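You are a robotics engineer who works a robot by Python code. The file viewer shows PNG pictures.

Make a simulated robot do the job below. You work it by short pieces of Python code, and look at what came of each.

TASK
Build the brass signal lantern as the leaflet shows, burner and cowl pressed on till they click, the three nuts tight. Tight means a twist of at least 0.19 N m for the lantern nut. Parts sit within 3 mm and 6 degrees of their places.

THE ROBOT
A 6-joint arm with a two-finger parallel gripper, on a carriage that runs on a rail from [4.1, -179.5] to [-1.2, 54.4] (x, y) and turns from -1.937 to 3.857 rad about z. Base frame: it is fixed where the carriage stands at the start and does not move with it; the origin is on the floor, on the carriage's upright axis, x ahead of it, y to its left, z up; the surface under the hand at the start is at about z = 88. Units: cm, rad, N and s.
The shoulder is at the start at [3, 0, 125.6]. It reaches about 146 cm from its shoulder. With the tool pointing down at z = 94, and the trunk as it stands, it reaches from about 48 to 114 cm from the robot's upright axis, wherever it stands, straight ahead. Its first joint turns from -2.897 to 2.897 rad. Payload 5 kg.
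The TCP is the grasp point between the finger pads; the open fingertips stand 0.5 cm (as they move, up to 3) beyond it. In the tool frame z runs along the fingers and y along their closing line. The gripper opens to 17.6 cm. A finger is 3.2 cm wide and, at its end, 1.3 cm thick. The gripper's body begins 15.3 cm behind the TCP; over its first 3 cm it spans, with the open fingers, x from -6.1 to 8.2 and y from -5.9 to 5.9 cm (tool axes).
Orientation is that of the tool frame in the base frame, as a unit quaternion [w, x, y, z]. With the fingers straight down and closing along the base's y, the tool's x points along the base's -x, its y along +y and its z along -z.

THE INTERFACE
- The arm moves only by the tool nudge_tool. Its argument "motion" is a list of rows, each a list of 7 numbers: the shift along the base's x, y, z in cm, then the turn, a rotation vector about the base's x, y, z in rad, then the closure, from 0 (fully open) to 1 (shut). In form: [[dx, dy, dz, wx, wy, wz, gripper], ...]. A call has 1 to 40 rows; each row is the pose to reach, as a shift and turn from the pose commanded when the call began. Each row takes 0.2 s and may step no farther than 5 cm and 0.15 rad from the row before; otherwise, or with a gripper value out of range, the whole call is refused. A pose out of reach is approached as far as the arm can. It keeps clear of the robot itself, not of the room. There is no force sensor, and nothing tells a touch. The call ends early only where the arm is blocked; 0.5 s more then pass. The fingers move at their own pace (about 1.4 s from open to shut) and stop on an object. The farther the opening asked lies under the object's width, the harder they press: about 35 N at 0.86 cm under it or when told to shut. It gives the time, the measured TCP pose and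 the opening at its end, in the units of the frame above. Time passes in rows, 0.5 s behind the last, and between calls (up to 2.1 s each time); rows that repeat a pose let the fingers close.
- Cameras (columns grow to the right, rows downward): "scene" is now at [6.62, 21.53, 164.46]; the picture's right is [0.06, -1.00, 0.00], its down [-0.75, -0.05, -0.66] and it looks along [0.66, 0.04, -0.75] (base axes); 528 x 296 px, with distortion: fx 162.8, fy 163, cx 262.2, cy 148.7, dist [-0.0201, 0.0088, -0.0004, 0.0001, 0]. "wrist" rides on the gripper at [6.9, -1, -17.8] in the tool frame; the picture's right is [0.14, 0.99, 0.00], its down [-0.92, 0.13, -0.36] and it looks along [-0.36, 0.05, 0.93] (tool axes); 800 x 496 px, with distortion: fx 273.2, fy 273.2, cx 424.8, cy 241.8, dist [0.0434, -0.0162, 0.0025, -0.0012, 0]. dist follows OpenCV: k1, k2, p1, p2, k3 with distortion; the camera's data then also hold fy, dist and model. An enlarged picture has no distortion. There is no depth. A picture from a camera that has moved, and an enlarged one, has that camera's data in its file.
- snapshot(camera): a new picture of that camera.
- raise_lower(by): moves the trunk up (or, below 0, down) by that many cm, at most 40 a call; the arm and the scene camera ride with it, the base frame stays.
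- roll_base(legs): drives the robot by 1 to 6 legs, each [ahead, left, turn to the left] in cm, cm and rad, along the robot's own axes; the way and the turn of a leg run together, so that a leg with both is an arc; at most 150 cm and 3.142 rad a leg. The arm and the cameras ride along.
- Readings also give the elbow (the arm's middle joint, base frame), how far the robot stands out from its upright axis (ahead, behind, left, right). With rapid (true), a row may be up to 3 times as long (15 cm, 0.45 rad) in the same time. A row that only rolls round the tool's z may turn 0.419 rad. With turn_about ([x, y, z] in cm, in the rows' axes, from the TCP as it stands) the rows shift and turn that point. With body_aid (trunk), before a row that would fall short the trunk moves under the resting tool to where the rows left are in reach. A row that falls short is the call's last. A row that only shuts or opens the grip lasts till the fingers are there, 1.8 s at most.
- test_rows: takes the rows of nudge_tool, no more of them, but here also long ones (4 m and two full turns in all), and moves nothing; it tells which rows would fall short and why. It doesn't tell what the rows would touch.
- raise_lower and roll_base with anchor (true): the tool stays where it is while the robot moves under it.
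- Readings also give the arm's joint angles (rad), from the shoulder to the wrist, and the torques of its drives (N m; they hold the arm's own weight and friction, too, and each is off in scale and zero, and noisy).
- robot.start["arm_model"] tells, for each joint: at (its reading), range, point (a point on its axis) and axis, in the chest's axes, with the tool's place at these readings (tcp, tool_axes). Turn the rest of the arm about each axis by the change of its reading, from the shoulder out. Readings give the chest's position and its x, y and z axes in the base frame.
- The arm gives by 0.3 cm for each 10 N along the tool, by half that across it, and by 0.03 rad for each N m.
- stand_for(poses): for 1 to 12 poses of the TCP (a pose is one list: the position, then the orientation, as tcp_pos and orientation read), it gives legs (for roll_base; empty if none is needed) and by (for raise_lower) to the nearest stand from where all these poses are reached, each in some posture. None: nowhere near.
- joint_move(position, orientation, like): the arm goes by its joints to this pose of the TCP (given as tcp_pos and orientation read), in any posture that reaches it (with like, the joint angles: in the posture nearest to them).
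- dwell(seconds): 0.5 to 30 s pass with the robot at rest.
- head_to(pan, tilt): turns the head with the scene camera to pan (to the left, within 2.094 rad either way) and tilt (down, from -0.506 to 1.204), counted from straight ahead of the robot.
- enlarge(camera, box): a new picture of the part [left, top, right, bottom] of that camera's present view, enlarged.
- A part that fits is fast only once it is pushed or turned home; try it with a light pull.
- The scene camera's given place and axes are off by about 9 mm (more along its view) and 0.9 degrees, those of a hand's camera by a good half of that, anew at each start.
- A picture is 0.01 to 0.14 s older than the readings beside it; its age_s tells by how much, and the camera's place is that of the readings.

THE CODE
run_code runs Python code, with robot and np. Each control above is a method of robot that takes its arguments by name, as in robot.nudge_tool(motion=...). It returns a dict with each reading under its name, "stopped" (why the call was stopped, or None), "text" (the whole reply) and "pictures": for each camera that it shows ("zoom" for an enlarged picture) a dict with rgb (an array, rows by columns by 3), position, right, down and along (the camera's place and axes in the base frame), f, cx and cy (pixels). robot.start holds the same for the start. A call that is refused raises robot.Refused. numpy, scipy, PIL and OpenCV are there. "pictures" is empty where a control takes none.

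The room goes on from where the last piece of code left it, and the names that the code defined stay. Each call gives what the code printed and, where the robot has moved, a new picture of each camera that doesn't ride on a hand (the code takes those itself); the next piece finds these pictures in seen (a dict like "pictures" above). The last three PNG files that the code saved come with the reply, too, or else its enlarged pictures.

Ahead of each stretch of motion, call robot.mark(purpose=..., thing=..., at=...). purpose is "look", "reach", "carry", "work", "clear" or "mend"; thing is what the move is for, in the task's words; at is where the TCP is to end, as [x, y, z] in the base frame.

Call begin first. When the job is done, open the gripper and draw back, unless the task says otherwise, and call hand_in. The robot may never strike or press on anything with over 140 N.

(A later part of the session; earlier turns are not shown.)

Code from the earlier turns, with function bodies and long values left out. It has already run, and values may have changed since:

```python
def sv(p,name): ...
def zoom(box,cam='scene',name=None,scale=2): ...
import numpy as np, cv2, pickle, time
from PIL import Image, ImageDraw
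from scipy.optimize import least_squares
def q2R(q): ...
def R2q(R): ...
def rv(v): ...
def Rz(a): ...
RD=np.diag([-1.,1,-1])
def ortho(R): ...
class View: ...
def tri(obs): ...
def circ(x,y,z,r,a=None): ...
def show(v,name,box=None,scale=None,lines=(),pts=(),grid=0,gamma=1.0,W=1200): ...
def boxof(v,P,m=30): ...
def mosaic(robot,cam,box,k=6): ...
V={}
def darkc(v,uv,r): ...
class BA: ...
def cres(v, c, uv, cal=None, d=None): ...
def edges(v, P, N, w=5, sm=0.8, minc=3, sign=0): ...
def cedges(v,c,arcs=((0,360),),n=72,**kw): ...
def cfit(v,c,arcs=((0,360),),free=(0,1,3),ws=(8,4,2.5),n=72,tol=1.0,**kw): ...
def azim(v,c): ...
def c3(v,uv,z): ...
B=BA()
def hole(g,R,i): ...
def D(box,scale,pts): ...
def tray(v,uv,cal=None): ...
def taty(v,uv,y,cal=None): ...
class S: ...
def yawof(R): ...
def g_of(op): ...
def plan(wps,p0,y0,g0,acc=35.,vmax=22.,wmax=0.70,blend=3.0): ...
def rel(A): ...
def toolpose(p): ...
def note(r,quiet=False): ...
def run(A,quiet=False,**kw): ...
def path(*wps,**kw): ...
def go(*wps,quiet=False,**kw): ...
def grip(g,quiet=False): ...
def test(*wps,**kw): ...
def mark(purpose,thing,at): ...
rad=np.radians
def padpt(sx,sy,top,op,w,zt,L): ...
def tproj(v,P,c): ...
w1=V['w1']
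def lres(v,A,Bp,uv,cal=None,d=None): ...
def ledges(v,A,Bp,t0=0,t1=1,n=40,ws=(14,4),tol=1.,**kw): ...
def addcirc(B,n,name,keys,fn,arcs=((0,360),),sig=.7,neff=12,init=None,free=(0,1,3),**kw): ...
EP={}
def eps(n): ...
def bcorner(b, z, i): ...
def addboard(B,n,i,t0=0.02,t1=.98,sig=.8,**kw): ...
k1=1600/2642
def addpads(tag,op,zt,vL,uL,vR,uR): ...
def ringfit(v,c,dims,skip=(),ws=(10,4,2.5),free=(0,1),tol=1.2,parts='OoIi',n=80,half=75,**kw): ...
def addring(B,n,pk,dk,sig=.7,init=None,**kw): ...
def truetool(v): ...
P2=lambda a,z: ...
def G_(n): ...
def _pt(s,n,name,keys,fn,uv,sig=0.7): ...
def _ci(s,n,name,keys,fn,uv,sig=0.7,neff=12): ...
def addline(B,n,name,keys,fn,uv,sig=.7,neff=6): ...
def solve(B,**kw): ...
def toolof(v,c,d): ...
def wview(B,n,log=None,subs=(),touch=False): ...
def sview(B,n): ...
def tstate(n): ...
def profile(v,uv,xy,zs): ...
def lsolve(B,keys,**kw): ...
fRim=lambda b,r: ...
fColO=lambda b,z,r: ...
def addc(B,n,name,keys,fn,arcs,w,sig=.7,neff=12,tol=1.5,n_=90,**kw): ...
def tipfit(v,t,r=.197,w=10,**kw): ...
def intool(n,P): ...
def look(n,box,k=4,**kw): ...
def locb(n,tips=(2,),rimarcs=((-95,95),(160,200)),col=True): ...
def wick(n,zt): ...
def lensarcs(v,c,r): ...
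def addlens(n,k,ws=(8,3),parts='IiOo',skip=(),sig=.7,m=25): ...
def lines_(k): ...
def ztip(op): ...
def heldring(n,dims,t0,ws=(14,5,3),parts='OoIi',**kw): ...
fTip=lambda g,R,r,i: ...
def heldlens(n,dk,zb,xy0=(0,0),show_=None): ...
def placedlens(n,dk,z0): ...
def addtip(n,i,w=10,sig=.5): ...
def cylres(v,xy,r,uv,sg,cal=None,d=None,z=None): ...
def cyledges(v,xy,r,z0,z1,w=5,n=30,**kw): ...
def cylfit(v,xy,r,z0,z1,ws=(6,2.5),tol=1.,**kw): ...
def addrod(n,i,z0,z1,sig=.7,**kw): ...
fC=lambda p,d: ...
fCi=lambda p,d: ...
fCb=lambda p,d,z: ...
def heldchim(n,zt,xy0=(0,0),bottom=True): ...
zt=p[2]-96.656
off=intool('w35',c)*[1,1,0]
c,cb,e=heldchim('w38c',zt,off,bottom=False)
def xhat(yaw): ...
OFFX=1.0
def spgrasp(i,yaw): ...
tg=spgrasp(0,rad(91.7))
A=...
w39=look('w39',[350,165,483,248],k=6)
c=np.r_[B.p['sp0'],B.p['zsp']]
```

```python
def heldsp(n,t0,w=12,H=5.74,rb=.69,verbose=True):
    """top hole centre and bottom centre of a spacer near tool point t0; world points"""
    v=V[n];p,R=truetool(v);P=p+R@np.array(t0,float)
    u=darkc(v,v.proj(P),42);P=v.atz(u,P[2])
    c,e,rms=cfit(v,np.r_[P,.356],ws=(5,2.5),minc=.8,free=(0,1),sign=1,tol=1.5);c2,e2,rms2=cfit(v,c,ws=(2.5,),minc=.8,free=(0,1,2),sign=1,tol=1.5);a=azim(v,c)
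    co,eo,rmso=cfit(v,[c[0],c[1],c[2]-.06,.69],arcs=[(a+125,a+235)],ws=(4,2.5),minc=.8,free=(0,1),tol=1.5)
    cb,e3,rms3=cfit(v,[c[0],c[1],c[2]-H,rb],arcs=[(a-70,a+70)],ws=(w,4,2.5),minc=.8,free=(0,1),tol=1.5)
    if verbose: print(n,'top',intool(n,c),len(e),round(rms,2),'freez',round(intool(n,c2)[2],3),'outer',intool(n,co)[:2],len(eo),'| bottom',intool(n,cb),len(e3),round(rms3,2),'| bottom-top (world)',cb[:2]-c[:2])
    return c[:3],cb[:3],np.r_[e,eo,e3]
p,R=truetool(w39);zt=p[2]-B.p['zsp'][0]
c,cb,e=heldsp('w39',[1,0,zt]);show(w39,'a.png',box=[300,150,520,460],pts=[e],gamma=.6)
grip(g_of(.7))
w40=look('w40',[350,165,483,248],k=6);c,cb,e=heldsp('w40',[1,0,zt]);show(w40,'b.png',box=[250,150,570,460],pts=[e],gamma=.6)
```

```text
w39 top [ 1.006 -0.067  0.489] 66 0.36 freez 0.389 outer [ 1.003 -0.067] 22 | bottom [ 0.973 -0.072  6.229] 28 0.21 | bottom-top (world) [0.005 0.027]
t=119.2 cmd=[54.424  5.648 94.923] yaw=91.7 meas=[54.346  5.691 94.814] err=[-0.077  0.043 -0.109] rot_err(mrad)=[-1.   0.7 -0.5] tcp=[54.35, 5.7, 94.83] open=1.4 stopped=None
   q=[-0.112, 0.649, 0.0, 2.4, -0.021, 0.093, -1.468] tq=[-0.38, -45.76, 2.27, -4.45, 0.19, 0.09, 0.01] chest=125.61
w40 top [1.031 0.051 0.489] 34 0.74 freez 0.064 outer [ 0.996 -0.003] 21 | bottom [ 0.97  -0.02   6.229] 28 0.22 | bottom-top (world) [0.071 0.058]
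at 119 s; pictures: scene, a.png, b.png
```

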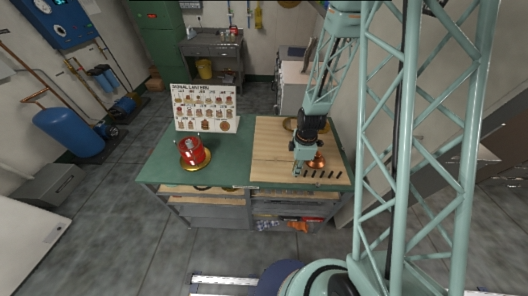

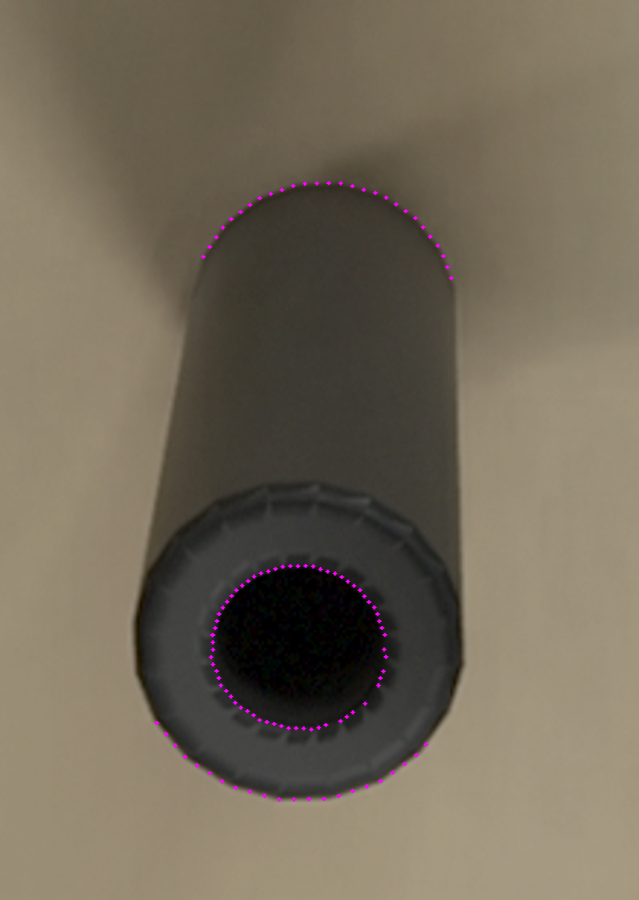

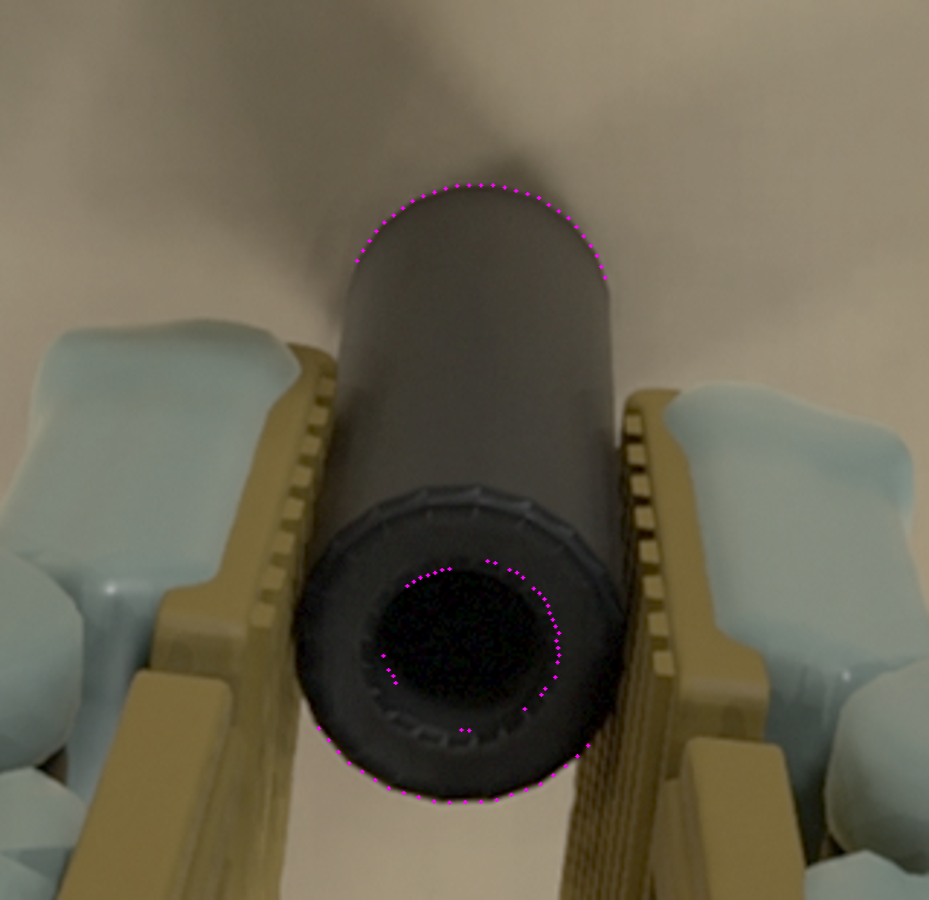

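```python
def heldsp(n,t0,w=12,H=5.74,verbose=True):
    v=V[n];p,R=truetool(v);P=p+R@np.array(t0,float);a=azim(v,P)
    co,eo,rmso=cfit(v,[P[0],P[1],P[2]-.06,.69],arcs=[(a+125,a+235)],ws=(w+4,5,2.5),minc=.8,free=(0,1),tol=1.5,sign=1)
    cb,e3,rms3=cfit(v,[co[0],co[1],P[2]-H+.1,.69],arcs=[(a-70,a+70)],ws=(w,4,2.5),minc=.8,free=(0,1),tol=1.5,sign=1)
    co[2]=P[2];cb[2]=P[2]-H
    if verbose: print(n,'top',intool(n,co),len(eo),round(rmso,2),'| bottom',intool(n,cb),len(e3),round(rms3,2))
    return co[:3],cb[:3],np.r_[eo,e3]
heldsp('w39',[1,0,zt]);c,cb,e=heldsp('w40',[1,0,zt]);toff=intool('w40',cb)
def rodp(i): return hole(B.p['base'],B.p['Rrod'],i)
def tcp_for(P,yaw,t): return np.asarray(P,float)-Rz(yaw)@RD@np.asarray(t,float)
yaw=rad(91.7);tg=tcp_for(rodp(1)+[0,0,.7],yaw,toff);print(tg)
mark('carry','lower spacer',np.r_[tg[:2],95.5])
go(dict(p=S.p+[0,0,7.5],v=14,b=3),dict(p=[58,38,113],b=10),dict(p=np.r_[tg[:2],113.3],yaw=yaw,b=2),dict(p=tg,v=6))
w41=look('w41',[290,30,570,290])
show(w41,'a.png',pts=[[rodp(i) for i in range(3)]],lines=[circ(*B.p['gT'],6.07),circ(*B.p['gT'],5.03),circ(*B.p['base'][:2],88.9,9)],gamma=.7)
```

```text
w39 top [ 1.003 -0.067  0.489] 22 0.19 | bottom [ 0.995 -0.073  6.229] 28 0.19
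w40 top [ 0.997 -0.003  0.489] 21 0.19 | bottom [ 0.992 -0.021  6.229] 28 0.18
[ 62.637  71.543 110.097]
t=124.5 cmd=[ 62.637  71.543 110.097] yaw=91.7 meas=[ 62.581  71.633 110.055] err=[-0.055  0.09  -0.042] rot_err(mrad)=[-2.4  1.1  2.3] tcp=[62.61, 71.62, 110.06] open=1.4 stopped=None
   q=[-0.878, 0.843, 0.0, 1.309, -0.002, 0.991, -0.721] tq=[0.35, -68.91, 1.98, -18.55, 0.28, 0.1, -0.08] chest=125.61
at 124 s; pictures: scene, a.png
```

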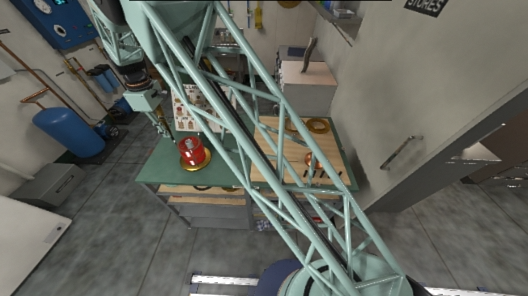

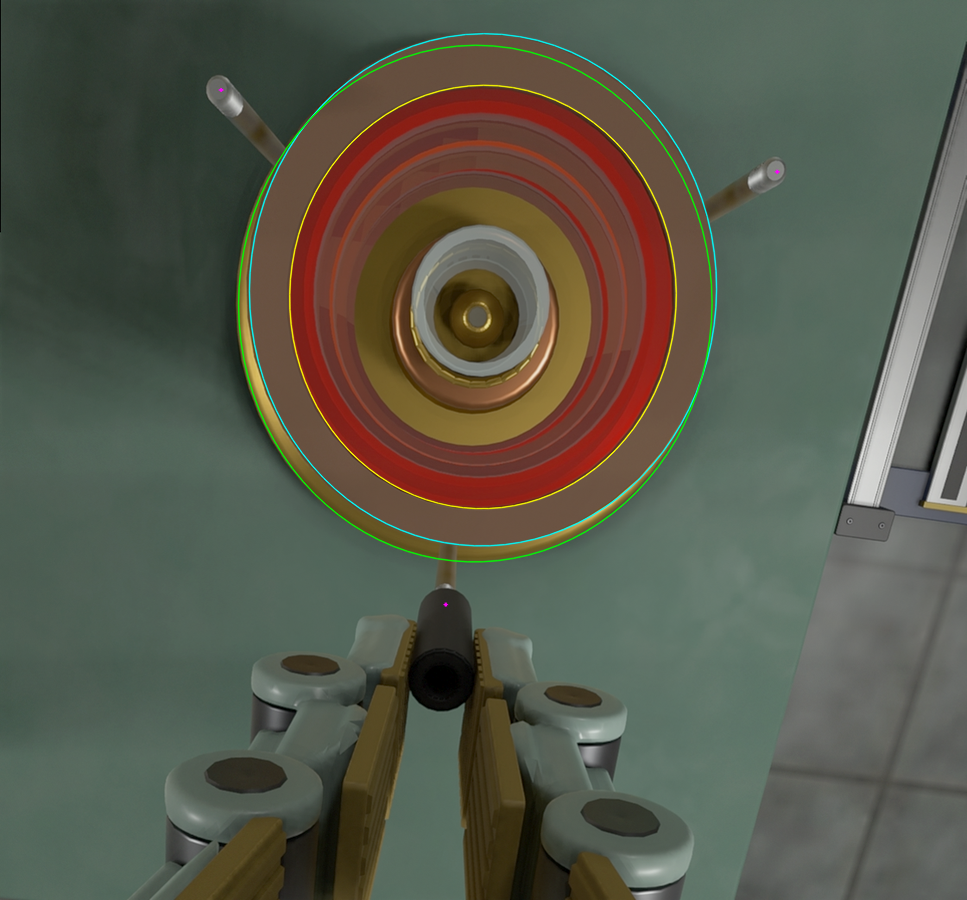

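```python
b=B.p['base'];B.par('wick',[b[0]-.015,b[1]-.025,96.2]);B.par('rwick',[.293])
fW=lambda w,r:[w[0],w[1],w[2],r[0]]
def addwick(n,w=4):
    v=V[n];c,e,rms=cfit(v,fW(B.p['wick'],B.p['rwick']),ws=(w,2),free=(0,1),n=40,minc=2);print(' ',n,'wick shift',c[:2]-B.p['wick'][:2],len(e),round(rms,2))
    if len(e)>25 and rms<.45: B.ci(n,'wick',['wick','rwick'],fW,e,.7,8);EP.setdefault(n,{})['wick']=e
for n in('w22','w26','w30','w32','w33'): addwick(n)
fG=lambda g,d:[g[0],g[1],g[2],d[0]]
def locin(n,i,zlo=98.5,gasket=True,wick=True,shaft=True):
    th=np.degrees(B.p['base'][3])+120*i
    for j in range(3):
        if j!=i: addtip(n,j,12)
    lsolve(B,['d:'+n])
    if gasket: addc(B,n,'gT',['gT','gdim'],fG,[(th+25,th+335)],4,sig=.8)
    lsolve(B,['d:'+n])
    if wick: addwick(n,3)
    if shaft: addrod(n,i,zlo,100.8,ws=(3,2))
    lsolve(B,['d:'+n]);B.rep(2.5,n+'|');return tstate(n)
locin('w41',1,zlo=92);solve(B);B.pr('wick','rwick','base','gT','c:w');B.rep(2.5,'w');tstate('w41')
def subv(n,m,box,k=6):
    V[m]=mosaic(robot,'wrist',box,k=k);V[m].grp=n;V[m].log=V[n].log;V[m].d=V[n].d.copy();return V[m]
subv('w41','w41c',[350,165,483,248]);c,cb,e=heldsp('w41c',[1,0,zt]);print('bottom-rod',cb-rodp(1),'top-rod',c-rodp(1))
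show(w41,'a.png',pts=eps('w41'),gamma=.7);show(V['w41c'],'b.png',box=[250,80,570,460],pts=[e],lines=[circ(*rodp(1),.3)],gamma=.6)
```

```text
w22 wick shift [0.027 0.022] 37 0.36
  w26 wick shift [0.011 0.009] 37 0.3
  w30 wick shift [0.006 0.002] 33 0.32
  w32 wick shift [-0.046  0.02 ] 32 0.25
  w33 wick shift [-0.045  0.019] 33 0.28
  w41 tip0: shift [ 0.072 -0.004] r 0.1956 22 0.23 REJECTED
  w41 tip2: shift [ 0.044 -0.016] r 0.1967 40 0.08 ok
  w41 gT: 67/77 shift [0.008 0.027 0.014]
  w41 wick shift [-0.049 -0.017] 20 0.19
  w41 rod1: shift [0.015 0.001] r 0.3 23 23 0.3 ok
   w41|gT 67 2.73 
w41 true [ 62.585  71.62  110.009] true-cmd [-0.052  0.077 -0.088] rot mrad [-3.   0.7 -0.9] | read-cmd [-0.027  0.077 -0.037]
cost 490.8 its 3
c:wrist [ 0.7112 -0.0467 -0.6132 -0.003  -0.0032  0.0124] +- [0.0133 0.0469 0.1219 0.0005 0.0005 0.0007]
base [ 62.909  63.155 103.176  -0.494] +- [0.02  0.021 0.131 0.001]
gT [ 62.837  63.185 101.264] +- [0.021 0.022 0.132]
wick [62.852 63.102 96.376] +- [0.021 0.023 0.134]
rwick [0.292] +- [0.002]
   w41|gT 67 2.53 
w41 true [ 62.582  71.616 110.018] true-cmd [-0.055  0.073 -0.078] rot mrad [-2.3  0.6 -0.5] | read-cmd [-0.027  0.077 -0.037]
w41c top [ 0.993 -0.002  0.489] 22 0.2 | bottom [ 0.984 -0.022  6.229] 28 0.15
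bottom-rod [-0.059  0.071  0.616] top-rod [-0.076  0.074  6.356]
at 124 s; pictures: a.png, b.png
```

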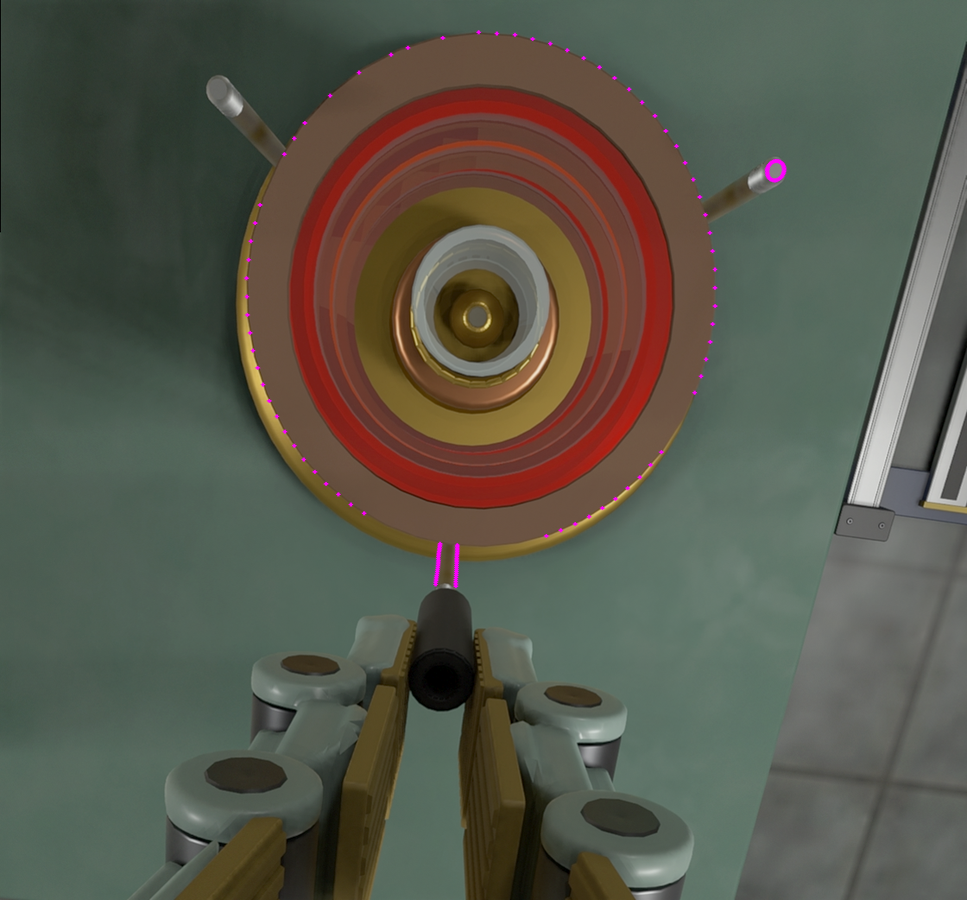

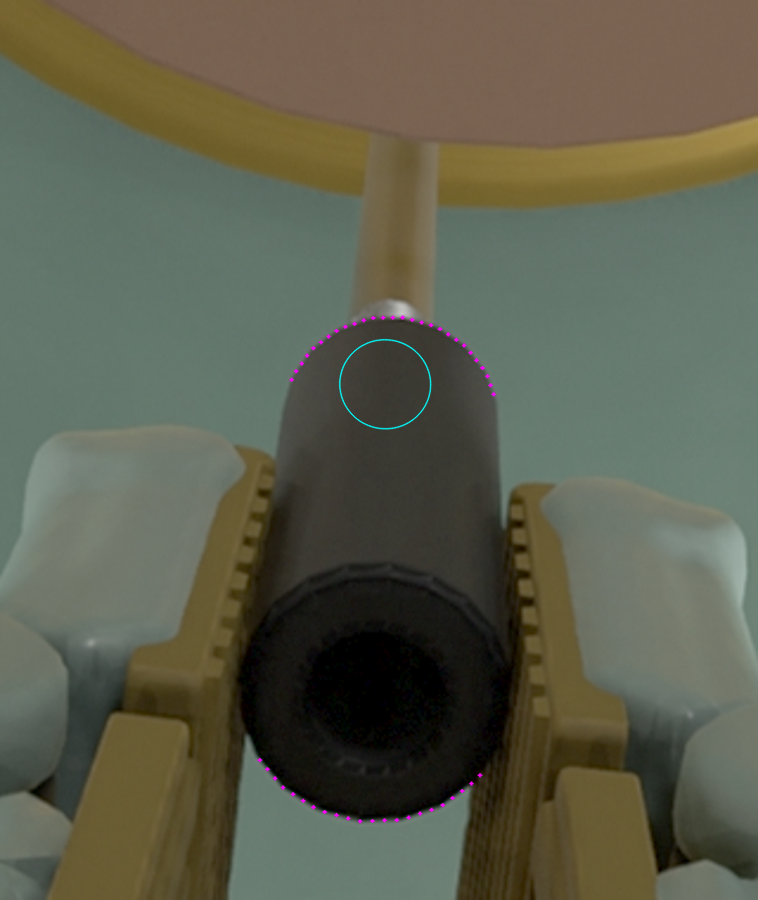

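```python
q=S.p+[.04,-.045,0]
go(dict(p=q+[0,0,-.3],v=2,b=.1),dict(p=q+[0,0,-2.6],v=2.5))
w42=look('w42',[290,20,570,290]);locin('w42',1,zlo=92,shaft=False)
subv('w42','w42c',[350,165,483,248]);c,cb,e=heldsp('w42c',[1,0,zt]);print('bottom-rod',cb-rodp(1),'top-rod',c-rodp(1))
show(V['w42c'],'b.png',box=[250,80,570,460],pts=[e],lines=[circ(*rodp(1),.3)],gamma=.6)
```

```text
t=126.1 cmd=[ 62.677  71.498 107.497] yaw=91.7 meas=[ 62.64   71.384 107.416] err=[-0.037 -0.114 -0.08 ] rot_err(mrad)=[-3.6  0.8  0.2] tcp=[62.71, 71.44, 107.48] open=1.4 stopped=None
   q=[-0.876, 0.864, 0.0, 1.326, 0.0, 0.951, -0.724] tq=[0.97, -69.87, 1.44, -18.41, 0.31, 0.26, -0.07] chest=125.61
  w42 tip0: shift [ 0.02  -0.062] r 0.1973 26 0.24 ok
  w42 tip2: shift [-0.015 -0.06 ] r 0.1972 40 0.06 ok
  w42 gT: 66/75 shift [-0.008  0.003 -0.002]
  w42 wick shift [-0.008  0.023] 24 0.25
   w42|gT 66 2.51 
w42 true [ 62.683  71.485 107.409] true-cmd [ 0.006 -0.013 -0.088] rot mrad [-1.6 -0.8 -0.4] | read-cmd [ 0.033 -0.058 -0.017]
w42c top [ 0.991 -0.01   0.489] 22 0.18 | bottom [ 0.984 -0.008  6.229] 28 0.16
bottom-rod [ 0.037 -0.056 -1.994] top-rod [ 0.034 -0.054  3.746]
at 126 s; pictures: scene, b.png
```

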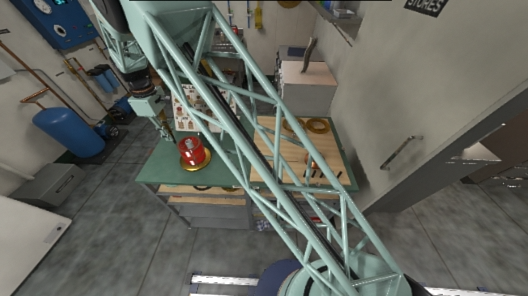

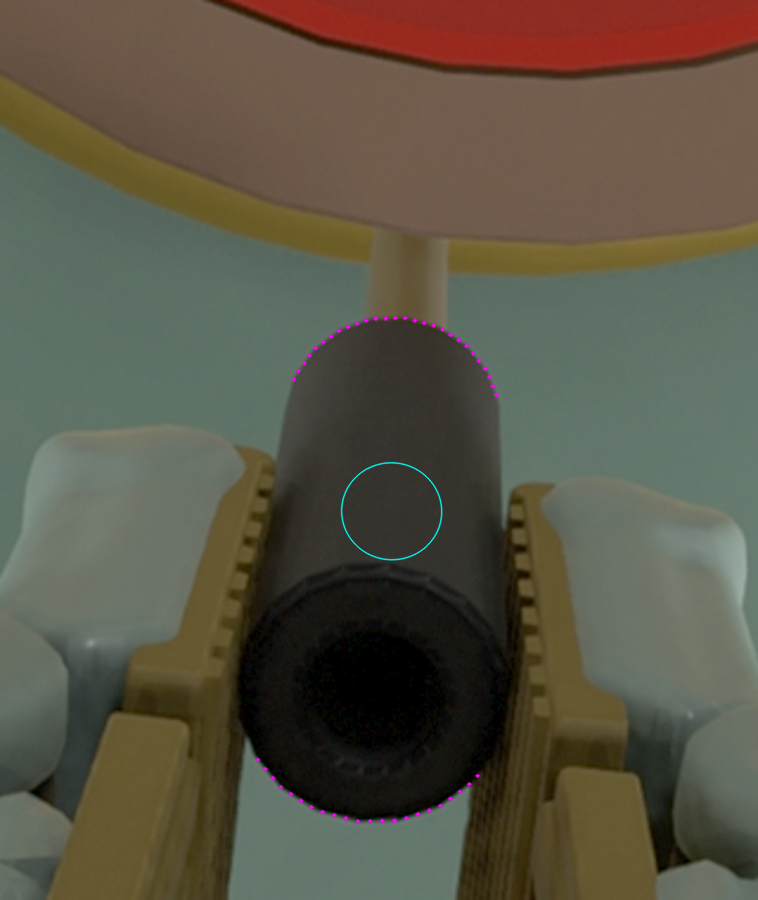

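```python
V['w0L'].d=V['w0'].d;V['s0G'].d=V['s0'].d
P,e=tri([(V['w0L'],D([0,0],1.5,(305,203))),(V['s0G'],D([0,0],2.5,(905,582)))]);cap=intool('w0',P);print('distal cap',cap,e)
yk=abs(cap[1])-8.8
print(taty(w1,D([0,0],k1,[(475,210),(373,283)]),-(4.55+yk)),taty(w1,D([0,0],k1,[(958,268),(1041,359)]),4.55+yk))
print('outer edges',taty(w1,D([0,0],k1,[(432,222),(308,295)]),-(4.55+yk+1.0)))
```

```text
distal cap [  1.696 -10.585  -3.893] [0.0, 0.0]
[[ 1.7   -6.335 -1.649]
 [ 1.798 -6.335 -6.852]] [[ 1.666  6.335 -1.586]
 [ 1.75   6.335 -6.767]]
outer edges [[ 1.326 -7.335 -1.889]
 [ 1.573 -7.335 -7.181]]
at 126 s; pictures: none, as the robot has not moved
```

```python
B.pr('zfoot','base')
tg=tcp_for(np.r_[rodp(1)[:2],B.p['zfoot'][0]+.03],S.yaw,[.985,-.01,6.23]);print(tg)
go(dict(p=np.r_[tg[:2],106.5],v=5,b=.3),dict(p=tg+[0,0,1],v=8,b=.3),dict(p=tg,v=3))
mark('clear','lower spacer',np.r_[S.p[:2],109])
grip(g_of(2.6))
V['s11']=mosaic(robot,'scene',[160,125,248,174]);sview(B,'s11');sv(S.w,'w.png')
show(V['s11'],'a.png',box=[40,0,320,260],lines=[circ(*B.p['gT'],6.07),circ(*B.p['base'][:2],88.9,9)],pts=[[rodp(i) for i in range(3)]],gamma=.8)
```

```text
base [ 62.909  63.155 103.176  -0.494] +- [0.02  0.021 0.131 0.001]
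zfoot [89.329] +- [0.143]
[62.649 71.533 95.589]
t=128.4 cmd=[62.649 71.533 95.589] yaw=91.7 meas=[62.505 71.37  95.656] err=[-0.144 -0.163  0.067] rot_err(mrad)=[-2.2  0.7 -0.2] tcp=[62.45, 71.48, 95.57] open=1.4 stopped=None
   q=[-0.876, 0.974, 0.0, 1.367, -0.002, 0.803, -0.723] tq=[0.26, -71.18, 2.29, -15.46, 0.31, 0.2, -0.11] chest=125.61
t=129.2 cmd=[62.649 71.533 95.589] yaw=91.7 meas=[62.497 71.36  95.633] err=[-0.152 -0.173  0.043] rot_err(mrad)=[-2.7  1.2 -0.4] tcp=[62.45, 71.47, 95.55] open=2.58 stopped=None
   q=[-0.876, 0.974, 0.0, 1.367, -0.002, 0.803, -0.723] tq=[0.09, -71.73, 1.2, -16.37, 0.21, 0.06, -0.01] chest=125.61
at 129 s; pictures: scene, w.png, a.png
```

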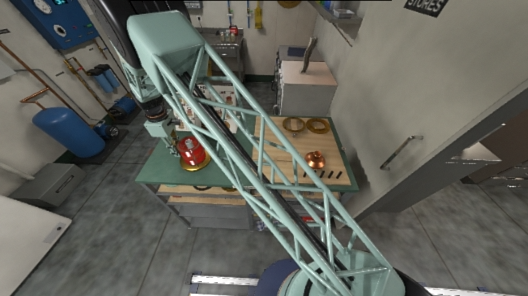

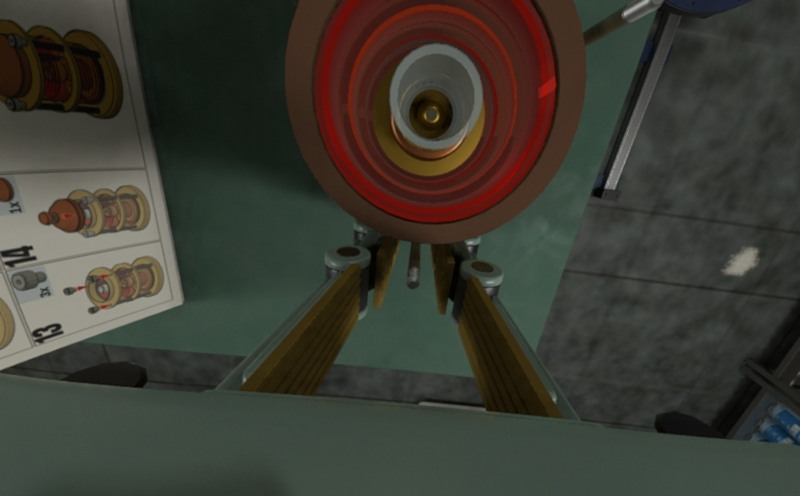

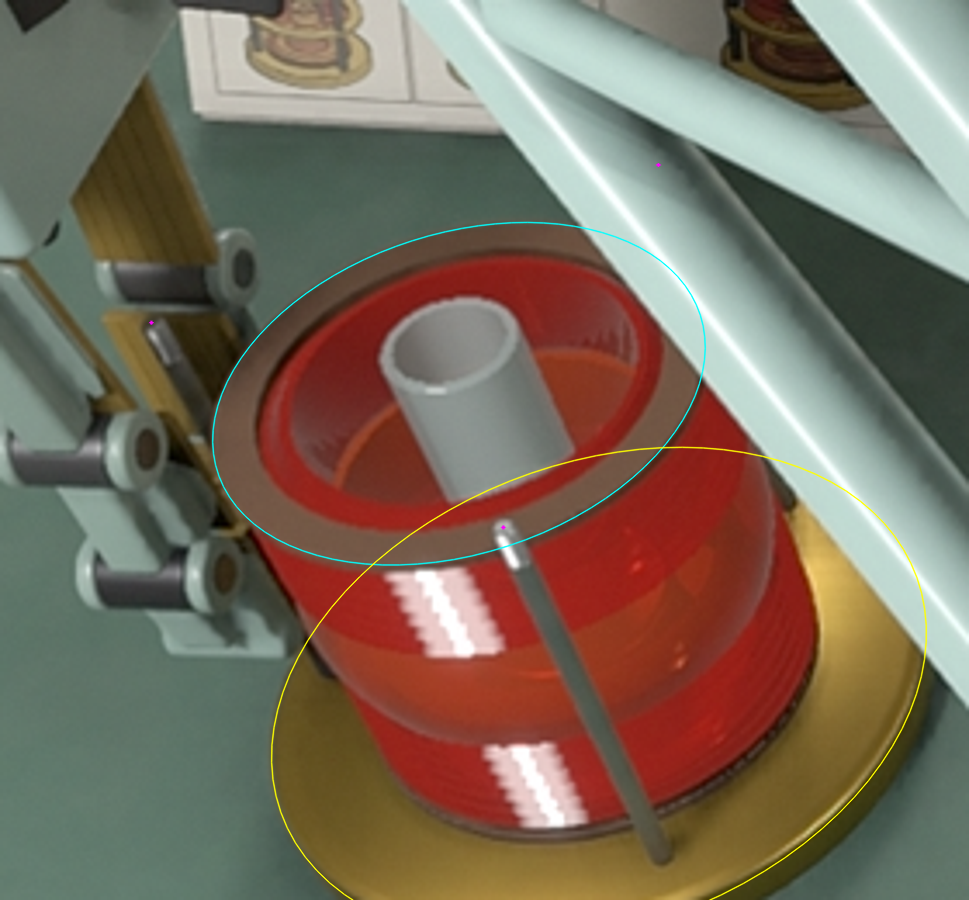

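```python
yaw=rad(150);tg=spgrasp(1,yaw)
mark('reach','lower spacer',tg)
A=path(dict(p=np.r_[S.p[:2],102],v=12,b=1),dict(p=np.r_[S.p[:2],109.5],b=2.5),dict(p=[61.5,62,109.5],b=3),dict(p=[55,10,106],yaw=yaw,g=g_of(4.2),b=6),dict(p=np.r_[tg[:2],103],b=3),dict(p=tg,v=7))
print(len(A));run(A)
w43=look('w43',[350,165,483,248],k=6);p,R=truetool(w43);zt=p[2]-B.p['zsp'][0];c,cb,e=heldsp('w43',[1,0,zt]);show(w43,'a.png',pts=[e],gamma=.6)
def scenebase(n,rods=((0,97,102.8),(1,98,102.8),(2,95.5,99.5)),b0=None):
    v=V[n];b=(B.p['base'] if b0 is None else b0).copy();a=azim(v,b);Rr=B.p['Rrod']
    for w in(3.5,2):
        E=[]
        for i,z0,z1 in rods: e,sg=cyledges(v,hole(b,Rr,i),.295,z0,z1,w=w,n=20,minc=2);E.append((i,e,sg))
        eb=cedges(v,[b[0],b[1],87.85,9.0],[(a-70,a+70)],120,w=w,col=(-1,1,.5),minc=1.5)
        ew=np.concatenate([cedges(v,[b[0],b[1],88.95,9.0],[(a+90,a+115),(a-115,a-90)],120,w=w,col=(-1,1,.5),minc=1.5)])
        def f(x):
            bb=np.array([x[0],x[1],b[2],x[2]]);return np.concatenate([cylres(v,hole(bb,Rr,i),.295,e,sg) for i,e,sg in E if len(e)]+[cres(v,[x[0],x[1],87.85,9.],eb),cres(v,[x[0],x[1],88.95,9.],ew)])
        x=least_squares(f,b[[0,1,3]],loss='cauchy',f_scale=.5).x;b[[0,1,3]]=x
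    r=f(x);print(n,'scene base',np.round(x,4),'inl',(np.abs(r)<.7).sum(),'/',len(r),[len(e) for i,e,sg in E],len(eb),len(ew));return x,np.concatenate([e for i,e,sg in E]+[eb,ew])
V['s12']=mosaic(robot,'scene',[160,125,248,174]);sview(B,'s12');lsolve(B,['d:s12'])
ref,_=scenebase('s0');scenebase('s3');scenebase('s10');x,e=scenebase('s12');print(B.p['base'])
show(V['s12'],'b.png',box=[40,0,330,290],pts=[e],gamma=.8)
```

```text
30
t=135.6 cmd=[53.697  0.653 94.916] yaw=150.0 meas=[53.646  0.663 94.763] err=[-0.051  0.01  -0.153] rot_err(mrad)=[0.4 1.8 1.6] tcp=[53.74, 0.7, 94.74] open=4.18 stopped=None
   q=[-0.014, 0.648, 0.0, 2.421, 0.003, 0.075, -2.609] tq=[0.01, -46.92, 1.88, -3.65, 0.23, 0.03, -0.02] chest=125.61
w43 top [0.94  0.076 0.411] 21 0.17 | bottom [0.962 0.075 6.151] 28 0.23
s0 scene base [62.877 63.118 -0.494] inl 159 / 171 [36, 35, 40] 44 16
s3 scene base [62.914 63.119 -0.495] inl 158 / 169 [36, 35, 40] 42 16
s10 scene base [62.898 63.132 -0.495] inl 158 / 169 [35, 35, 40] 43 16
s12 scene base [62.889 63.14  -0.495] inl 146 / 160 [34, 28, 40] 42 16
[ 62.909  63.155 103.176  -0.494]
at 136 s; pictures: scene, a.png, b.png
```

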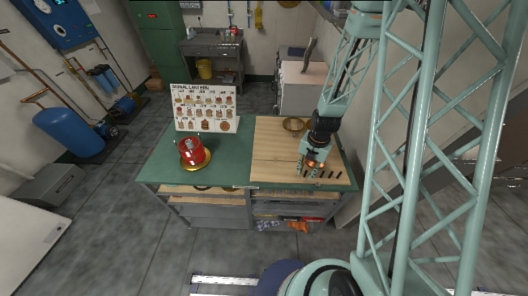

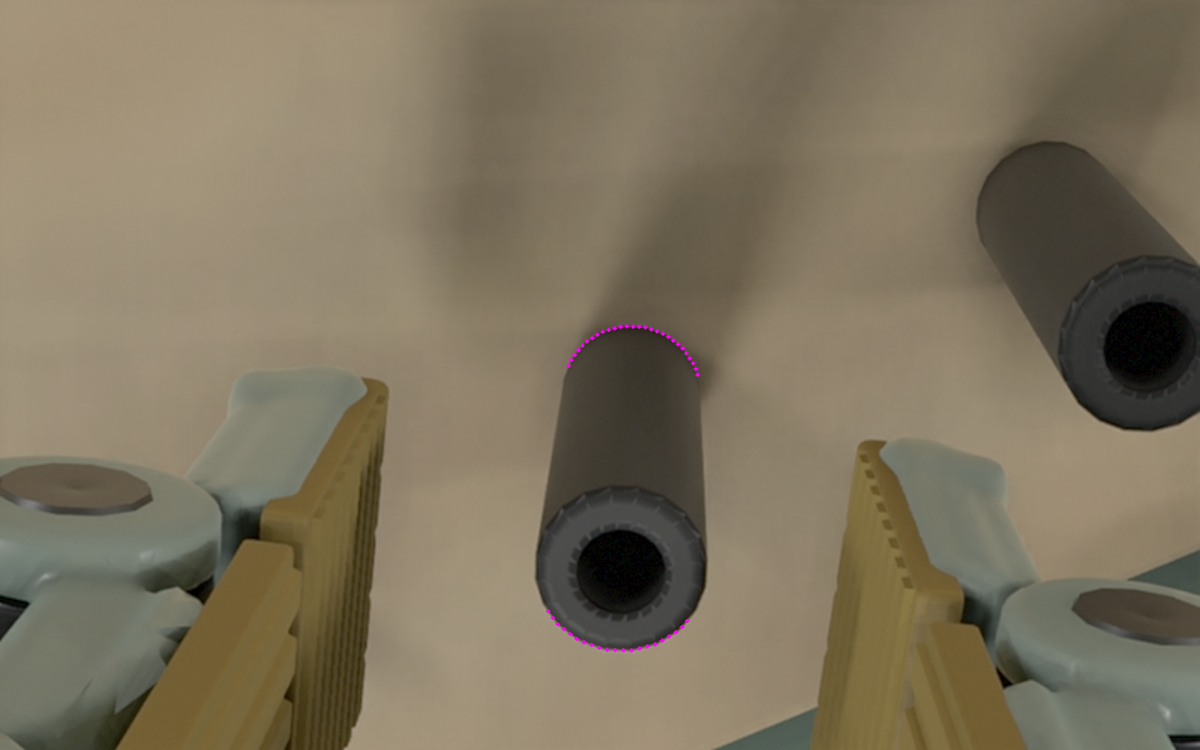

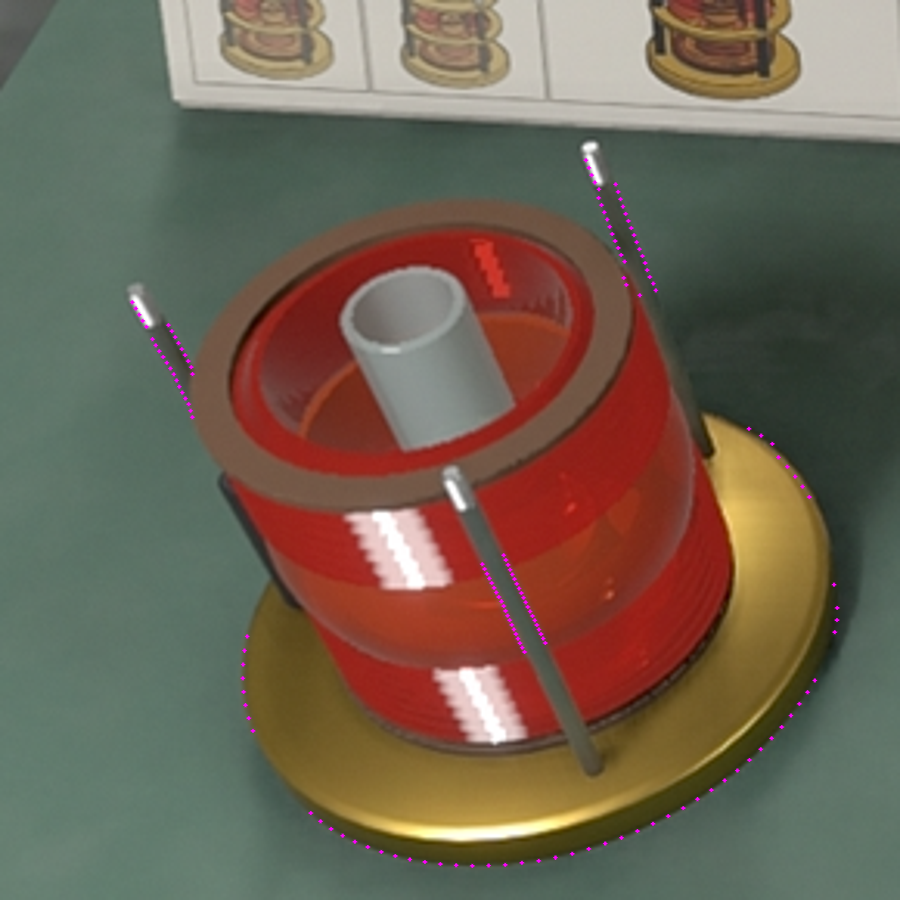

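```python
cnt=[43]
def nn():
    cnt[0]+=1; return 'w%d'%cnt[0]
def sp_pick():
    grip(g_of(.7)); n=nn(); look(n,[350,165,483,248],k=6); c,cb,e=heldsp(n,[1,0,zt]); return intool(n,cb)
def sp_check(i,shaft=True,zlo=92,img=True):
    n=nn();look(n,[280,15,580,290]);locin(n,i,zlo=zlo,shaft=shaft)
    subv(n,n+'c',[350,165,483,248]);c,cb,e=heldsp(n+'c',[1,0,zt]);print('bottom-rod',cb-rodp(i),'top-rod',c-rodp(i))
    if img:
        im=Image.new('RGB',(1500,800));im.paste(show(V[n],None,pts=eps(n),gamma=.7,scale=800/V[n].img.shape[0]),(0,0));im.paste(show(V[n+'c'],None,box=[270,80,550,460],pts=[e],lines=[circ(*rodp(i),.3)],gamma=.6,scale=2.1),(910,0));im.save('a.png')
    return cb-rodp(i),intool(n,cb)
toff=sp_pick()
yaw=B.p['base'][3]+rad(240);tg=tcp_for(rodp(2)+[0,0,.6],yaw,toff);print(tg,np.degrees(yaw))
W_=[dict(p=S.p+[0,0,7.5],v=14,b=3),dict(p=[54.5,32,112.5],yaw=rad(180),b=10),dict(p=np.r_[tg[:2],112.8],yaw=yaw,b=2),dict(p=tg,v=6)]
test(*W_,dict(p=np.r_[tg[:2],95.5]))
mark('carry','lower spacer',np.r_[tg[:2],95.5])
go(*W_)
d,toff=sp_check(2)
```

```text
t=136.6 cmd=[53.697  0.653 94.916] yaw=150.0 meas=[53.622  0.663 94.791] err=[-0.075  0.009 -0.125] rot_err(mrad)=[0.4 1.5 1.6] tcp=[53.72, 0.7, 94.77] open=1.39 stopped=None
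   q=[-0.014, 0.648, 0.0, 2.421, 0.003, 0.075, -2.608] tq=[-0.18, -45.4, 2.21, -4.37, 0.22, -0.03, -0.07] chest=125.61
w44 top [ 0.976 -0.026  0.411] 22 0.2 | bottom [0.98  0.017 6.151] 28 0.2
[ 55.773  58.766 109.927] 211.70794440892078
26 rows: every row is in reach
t=141.5 cmd=[ 55.773  58.766 109.927] yaw=211.7 meas=[ 55.943  58.655 110.151] err=[ 0.17  -0.111  0.224] rot_err(mrad)=[-0.1  3.8  1.5] tcp=[55.9, 58.77, 109.92] open=1.39 stopped=None
   q=[-0.838, 0.66, 0.0, 1.719, 0.003, 0.763, -2.862] tq=[-0.13, -57.69, 1.91, -16.08, 0.24, -0.04, 0.0] chest=125.61
  w45 tip0: shift [-0.068 -0.05 ] r 0.1964 25 0.23 ok
  w45 tip1: shift [-0.091 -0.024] r 0.1961 40 0.07 ok
  w45 gT: 66/73 shift [-0.005  0.009  0.   ]
  w45 wick shift [-0.031  0.016] 31 0.5
  w45 rod2: shift [-0.009  0.013] r 0.298 18 19 0.26 ok
w45 true [ 55.977  58.792 109.928] true-cmd [0.203 0.026 0.001] rot mrad [0.  1.9 0.9] | read-cmd [ 0.127  0.004 -0.007]
w45c top [ 0.981 -0.025  0.411] 21 0.2 | bottom [0.967 0.015 6.151] 28 0.16
bottom-rod [0.179 0.021 0.599] top-rod [0.181 0.062 6.339]
at 141 s; pictures: scene, a.png
```

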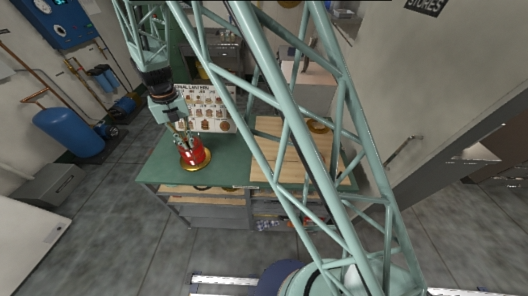

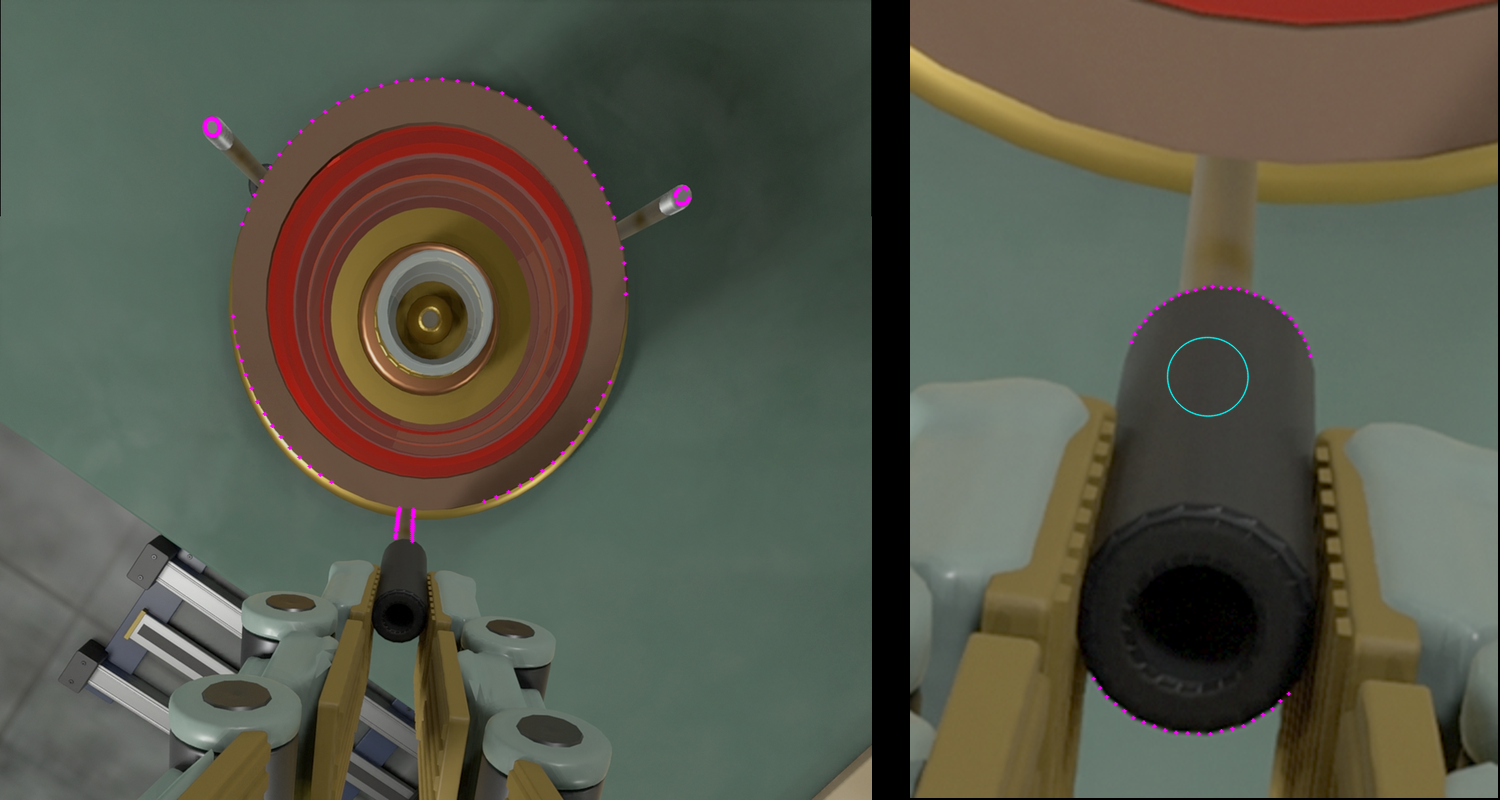

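```python
q=S.p+[-.13,-.025,0]
go(dict(p=q+[0,0,-.2],v=1.5,b=.05),dict(p=q+[0,0,-2.4],v=2.5))
d,toff=sp_check(2,shaft=False)
```

```text
t=143.2 cmd=[ 55.643  58.741 107.527] yaw=211.7 meas=[ 55.678  58.65  107.495] err=[ 0.035 -0.092 -0.032] rot_err(mrad)=[-0.6  0.6  1. ] tcp=[55.68, 58.7, 107.39] open=1.39 stopped=None
   q=[-0.84, 0.684, 0.0, 1.737, 0.003, 0.723, -2.859] tq=[0.07, -57.17, 1.89, -15.49, 0.21, 0.22, -0.04] chest=125.61
  w46 tip0: shift [ 0.007 -0.098] r 0.2003 22 0.26 REJECTED
  w46 tip1: shift [-0.017 -0.07 ] r 0.1968 40 0.07 ok
  w46 gT: 71/76 shift [ 0.005 -0.012  0.017]
  w46 wick shift [-0.021  0.016] 27 0.41
   w46|gT 71 2.81 
w46 true [ 55.683  58.781 107.426] true-cmd [ 0.039  0.04  -0.101] rot mrad [-1.4 -0.9 -0.2] | read-cmd [ 0.037 -0.041 -0.137]
w46c top [ 0.957 -0.037  0.411] 22 0.2 | bottom [1.009 0.034 6.151] 28 0.17
bottom-rod [-0.052  0.007 -1.901] top-rod [-0.138  0.047  3.839]
at 143 s; pictures: scene, a.png
```

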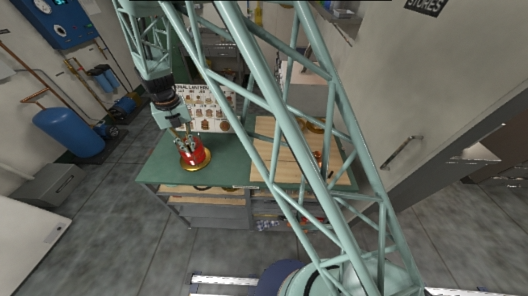

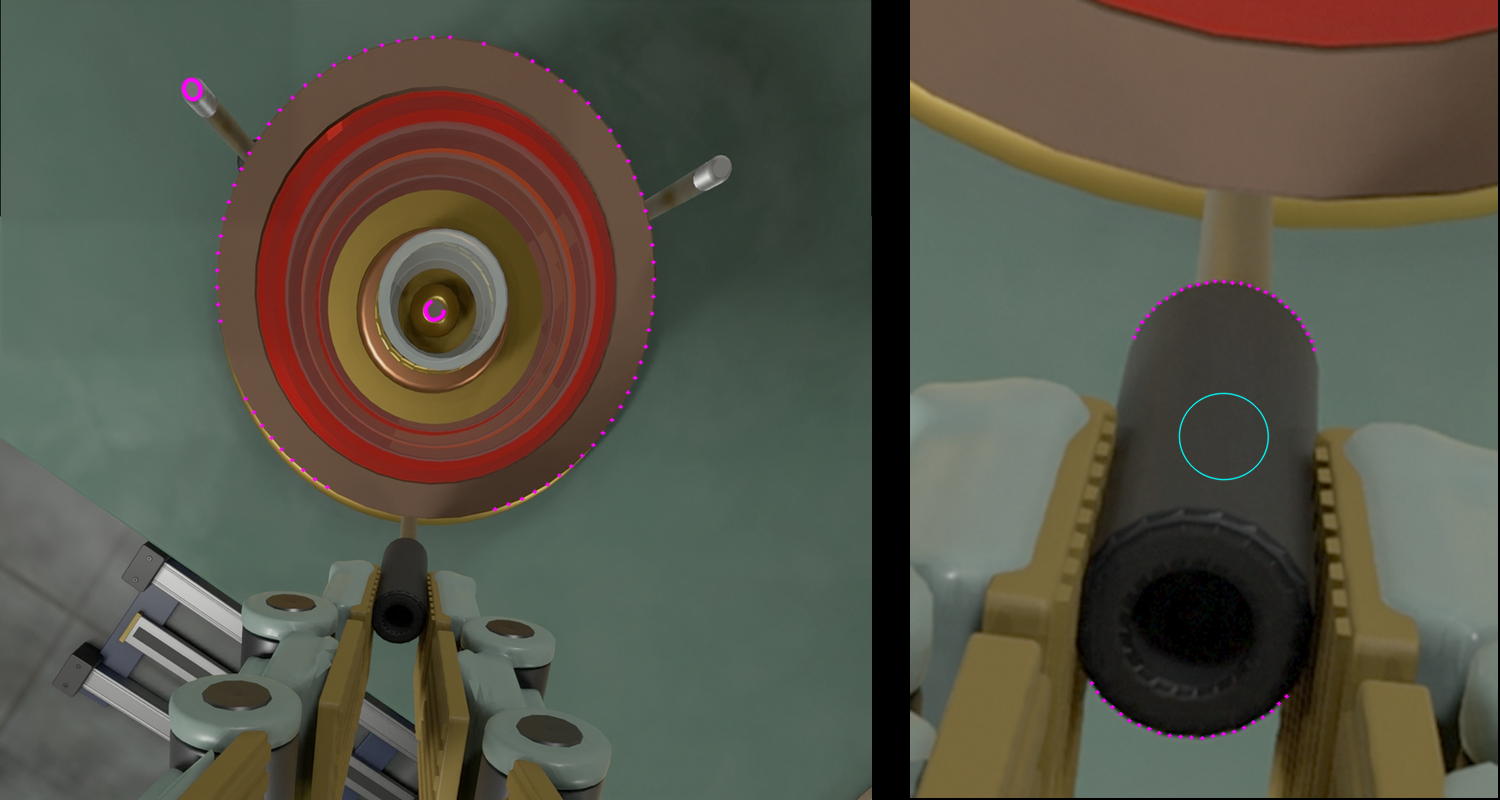

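```python
tg=tcp_for(np.r_[rodp(2)[:2],B.p['zfoot'][0]+.03],S.yaw,[.975,0,6.15])-[.03,.02,0];print(tg)
go(dict(p=np.r_[tg[:2],106.5],v=4,b=.3),dict(p=tg+[0,0,1],v=8,b=.3),dict(p=tg,v=3))
mark('clear','lower spacer',np.r_[S.p[:2],109])
grip(g_of(2.6))
yaw=rad(75);tg=spgrasp(2,yaw)
mark('reach','lower spacer',tg)
A=path(dict(p=np.r_[S.p[:2],102],v=12,b=1),dict(p=np.r_[S.p[:2],109.5],b=2.5),dict(p=[55.3,53,109.5],yaw=S.yaw-.2,b=2.5),dict(p=[55,4,106],yaw=yaw,g=g_of(4.2),b=6),dict(p=np.r_[tg[:2],103],b=3),dict(p=tg,v=7))
print(len(A));run(A)
def sp_see():
    global zt
    n=nn();look(n,[350,165,483,248],k=6);p,R=truetool(V[n]);zt=p[2]-B.p['zsp'][0];c,cb,e=heldsp(n,[1,0,zt]);show(V[n],'a.png',pts=[e],gamma=.6,W=800)
    m='s'+n;V[m]=mosaic(robot,'scene',[160,125,248,174]);sview(B,m);lsolve(B,['d:'+m]);x,e=scenebase(m,rods=((0,97,102.8),(1,98,102.8),(2,97,100.5)));show(V[m],'b.png',box=[40,0,330,290],gamma=.8)
sp_see()
```

```text
[55.756 58.735 95.509]
t=145.6 cmd=[55.756 58.735 95.509] yaw=211.7 meas=[55.921 58.618 95.424] err=[ 0.165 -0.117 -0.085] rot_err(mrad)=[-0.4  2.3  2. ] tcp=[55.86, 58.8, 95.48] open=1.34 stopped=None
   q=[-0.838, 0.82, 0.0, 1.773, 0.003, 0.55, -2.861] tq=[0.24, -61.94, 2.28, -13.47, 0.22, 0.15, 0.0] chest=125.61
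t=146.1 cmd=[55.756 58.735 95.509] yaw=211.7 meas=[55.917 58.616 95.426] err=[ 0.161 -0.118 -0.084] rot_err(mrad)=[-0.5  2.5  2. ] tcp=[55.86, 58.81, 95.48] open=2.62 stopped=None
   q=[-0.838, 0.82, 0.0, 1.772, 0.003, 0.55, -2.862] tq=[-0.04, -62.98, 1.53, -12.93, 0.18, 0.09, -0.08] chest=125.61
32
t=152.9 cmd=[54.929 -3.379 94.916] yaw=75.0 meas=[54.834 -3.415 94.883] err=[-0.095 -0.036 -0.033] rot_err(mrad)=[-3.6  2.   1. ] tcp=[54.79, -3.28, 94.88] open=4.24 stopped=None
   q=[0.063, 0.651, 0.0, 2.391, -0.03, 0.099, -1.342] tq=[-0.23, -45.14, 2.14, -4.87, 0.19, -0.05, -0.1] chest=125.61
w47 top [1.004 0.019 0.524] 21 0.19 | bottom [0.997 0.015 6.264] 28 0.17
sw47 scene base [62.902 63.141 -0.495] inl 146 / 162 [32, 29, 40] 45 16
at 153 s; pictures: scene, a.png, b.png
```

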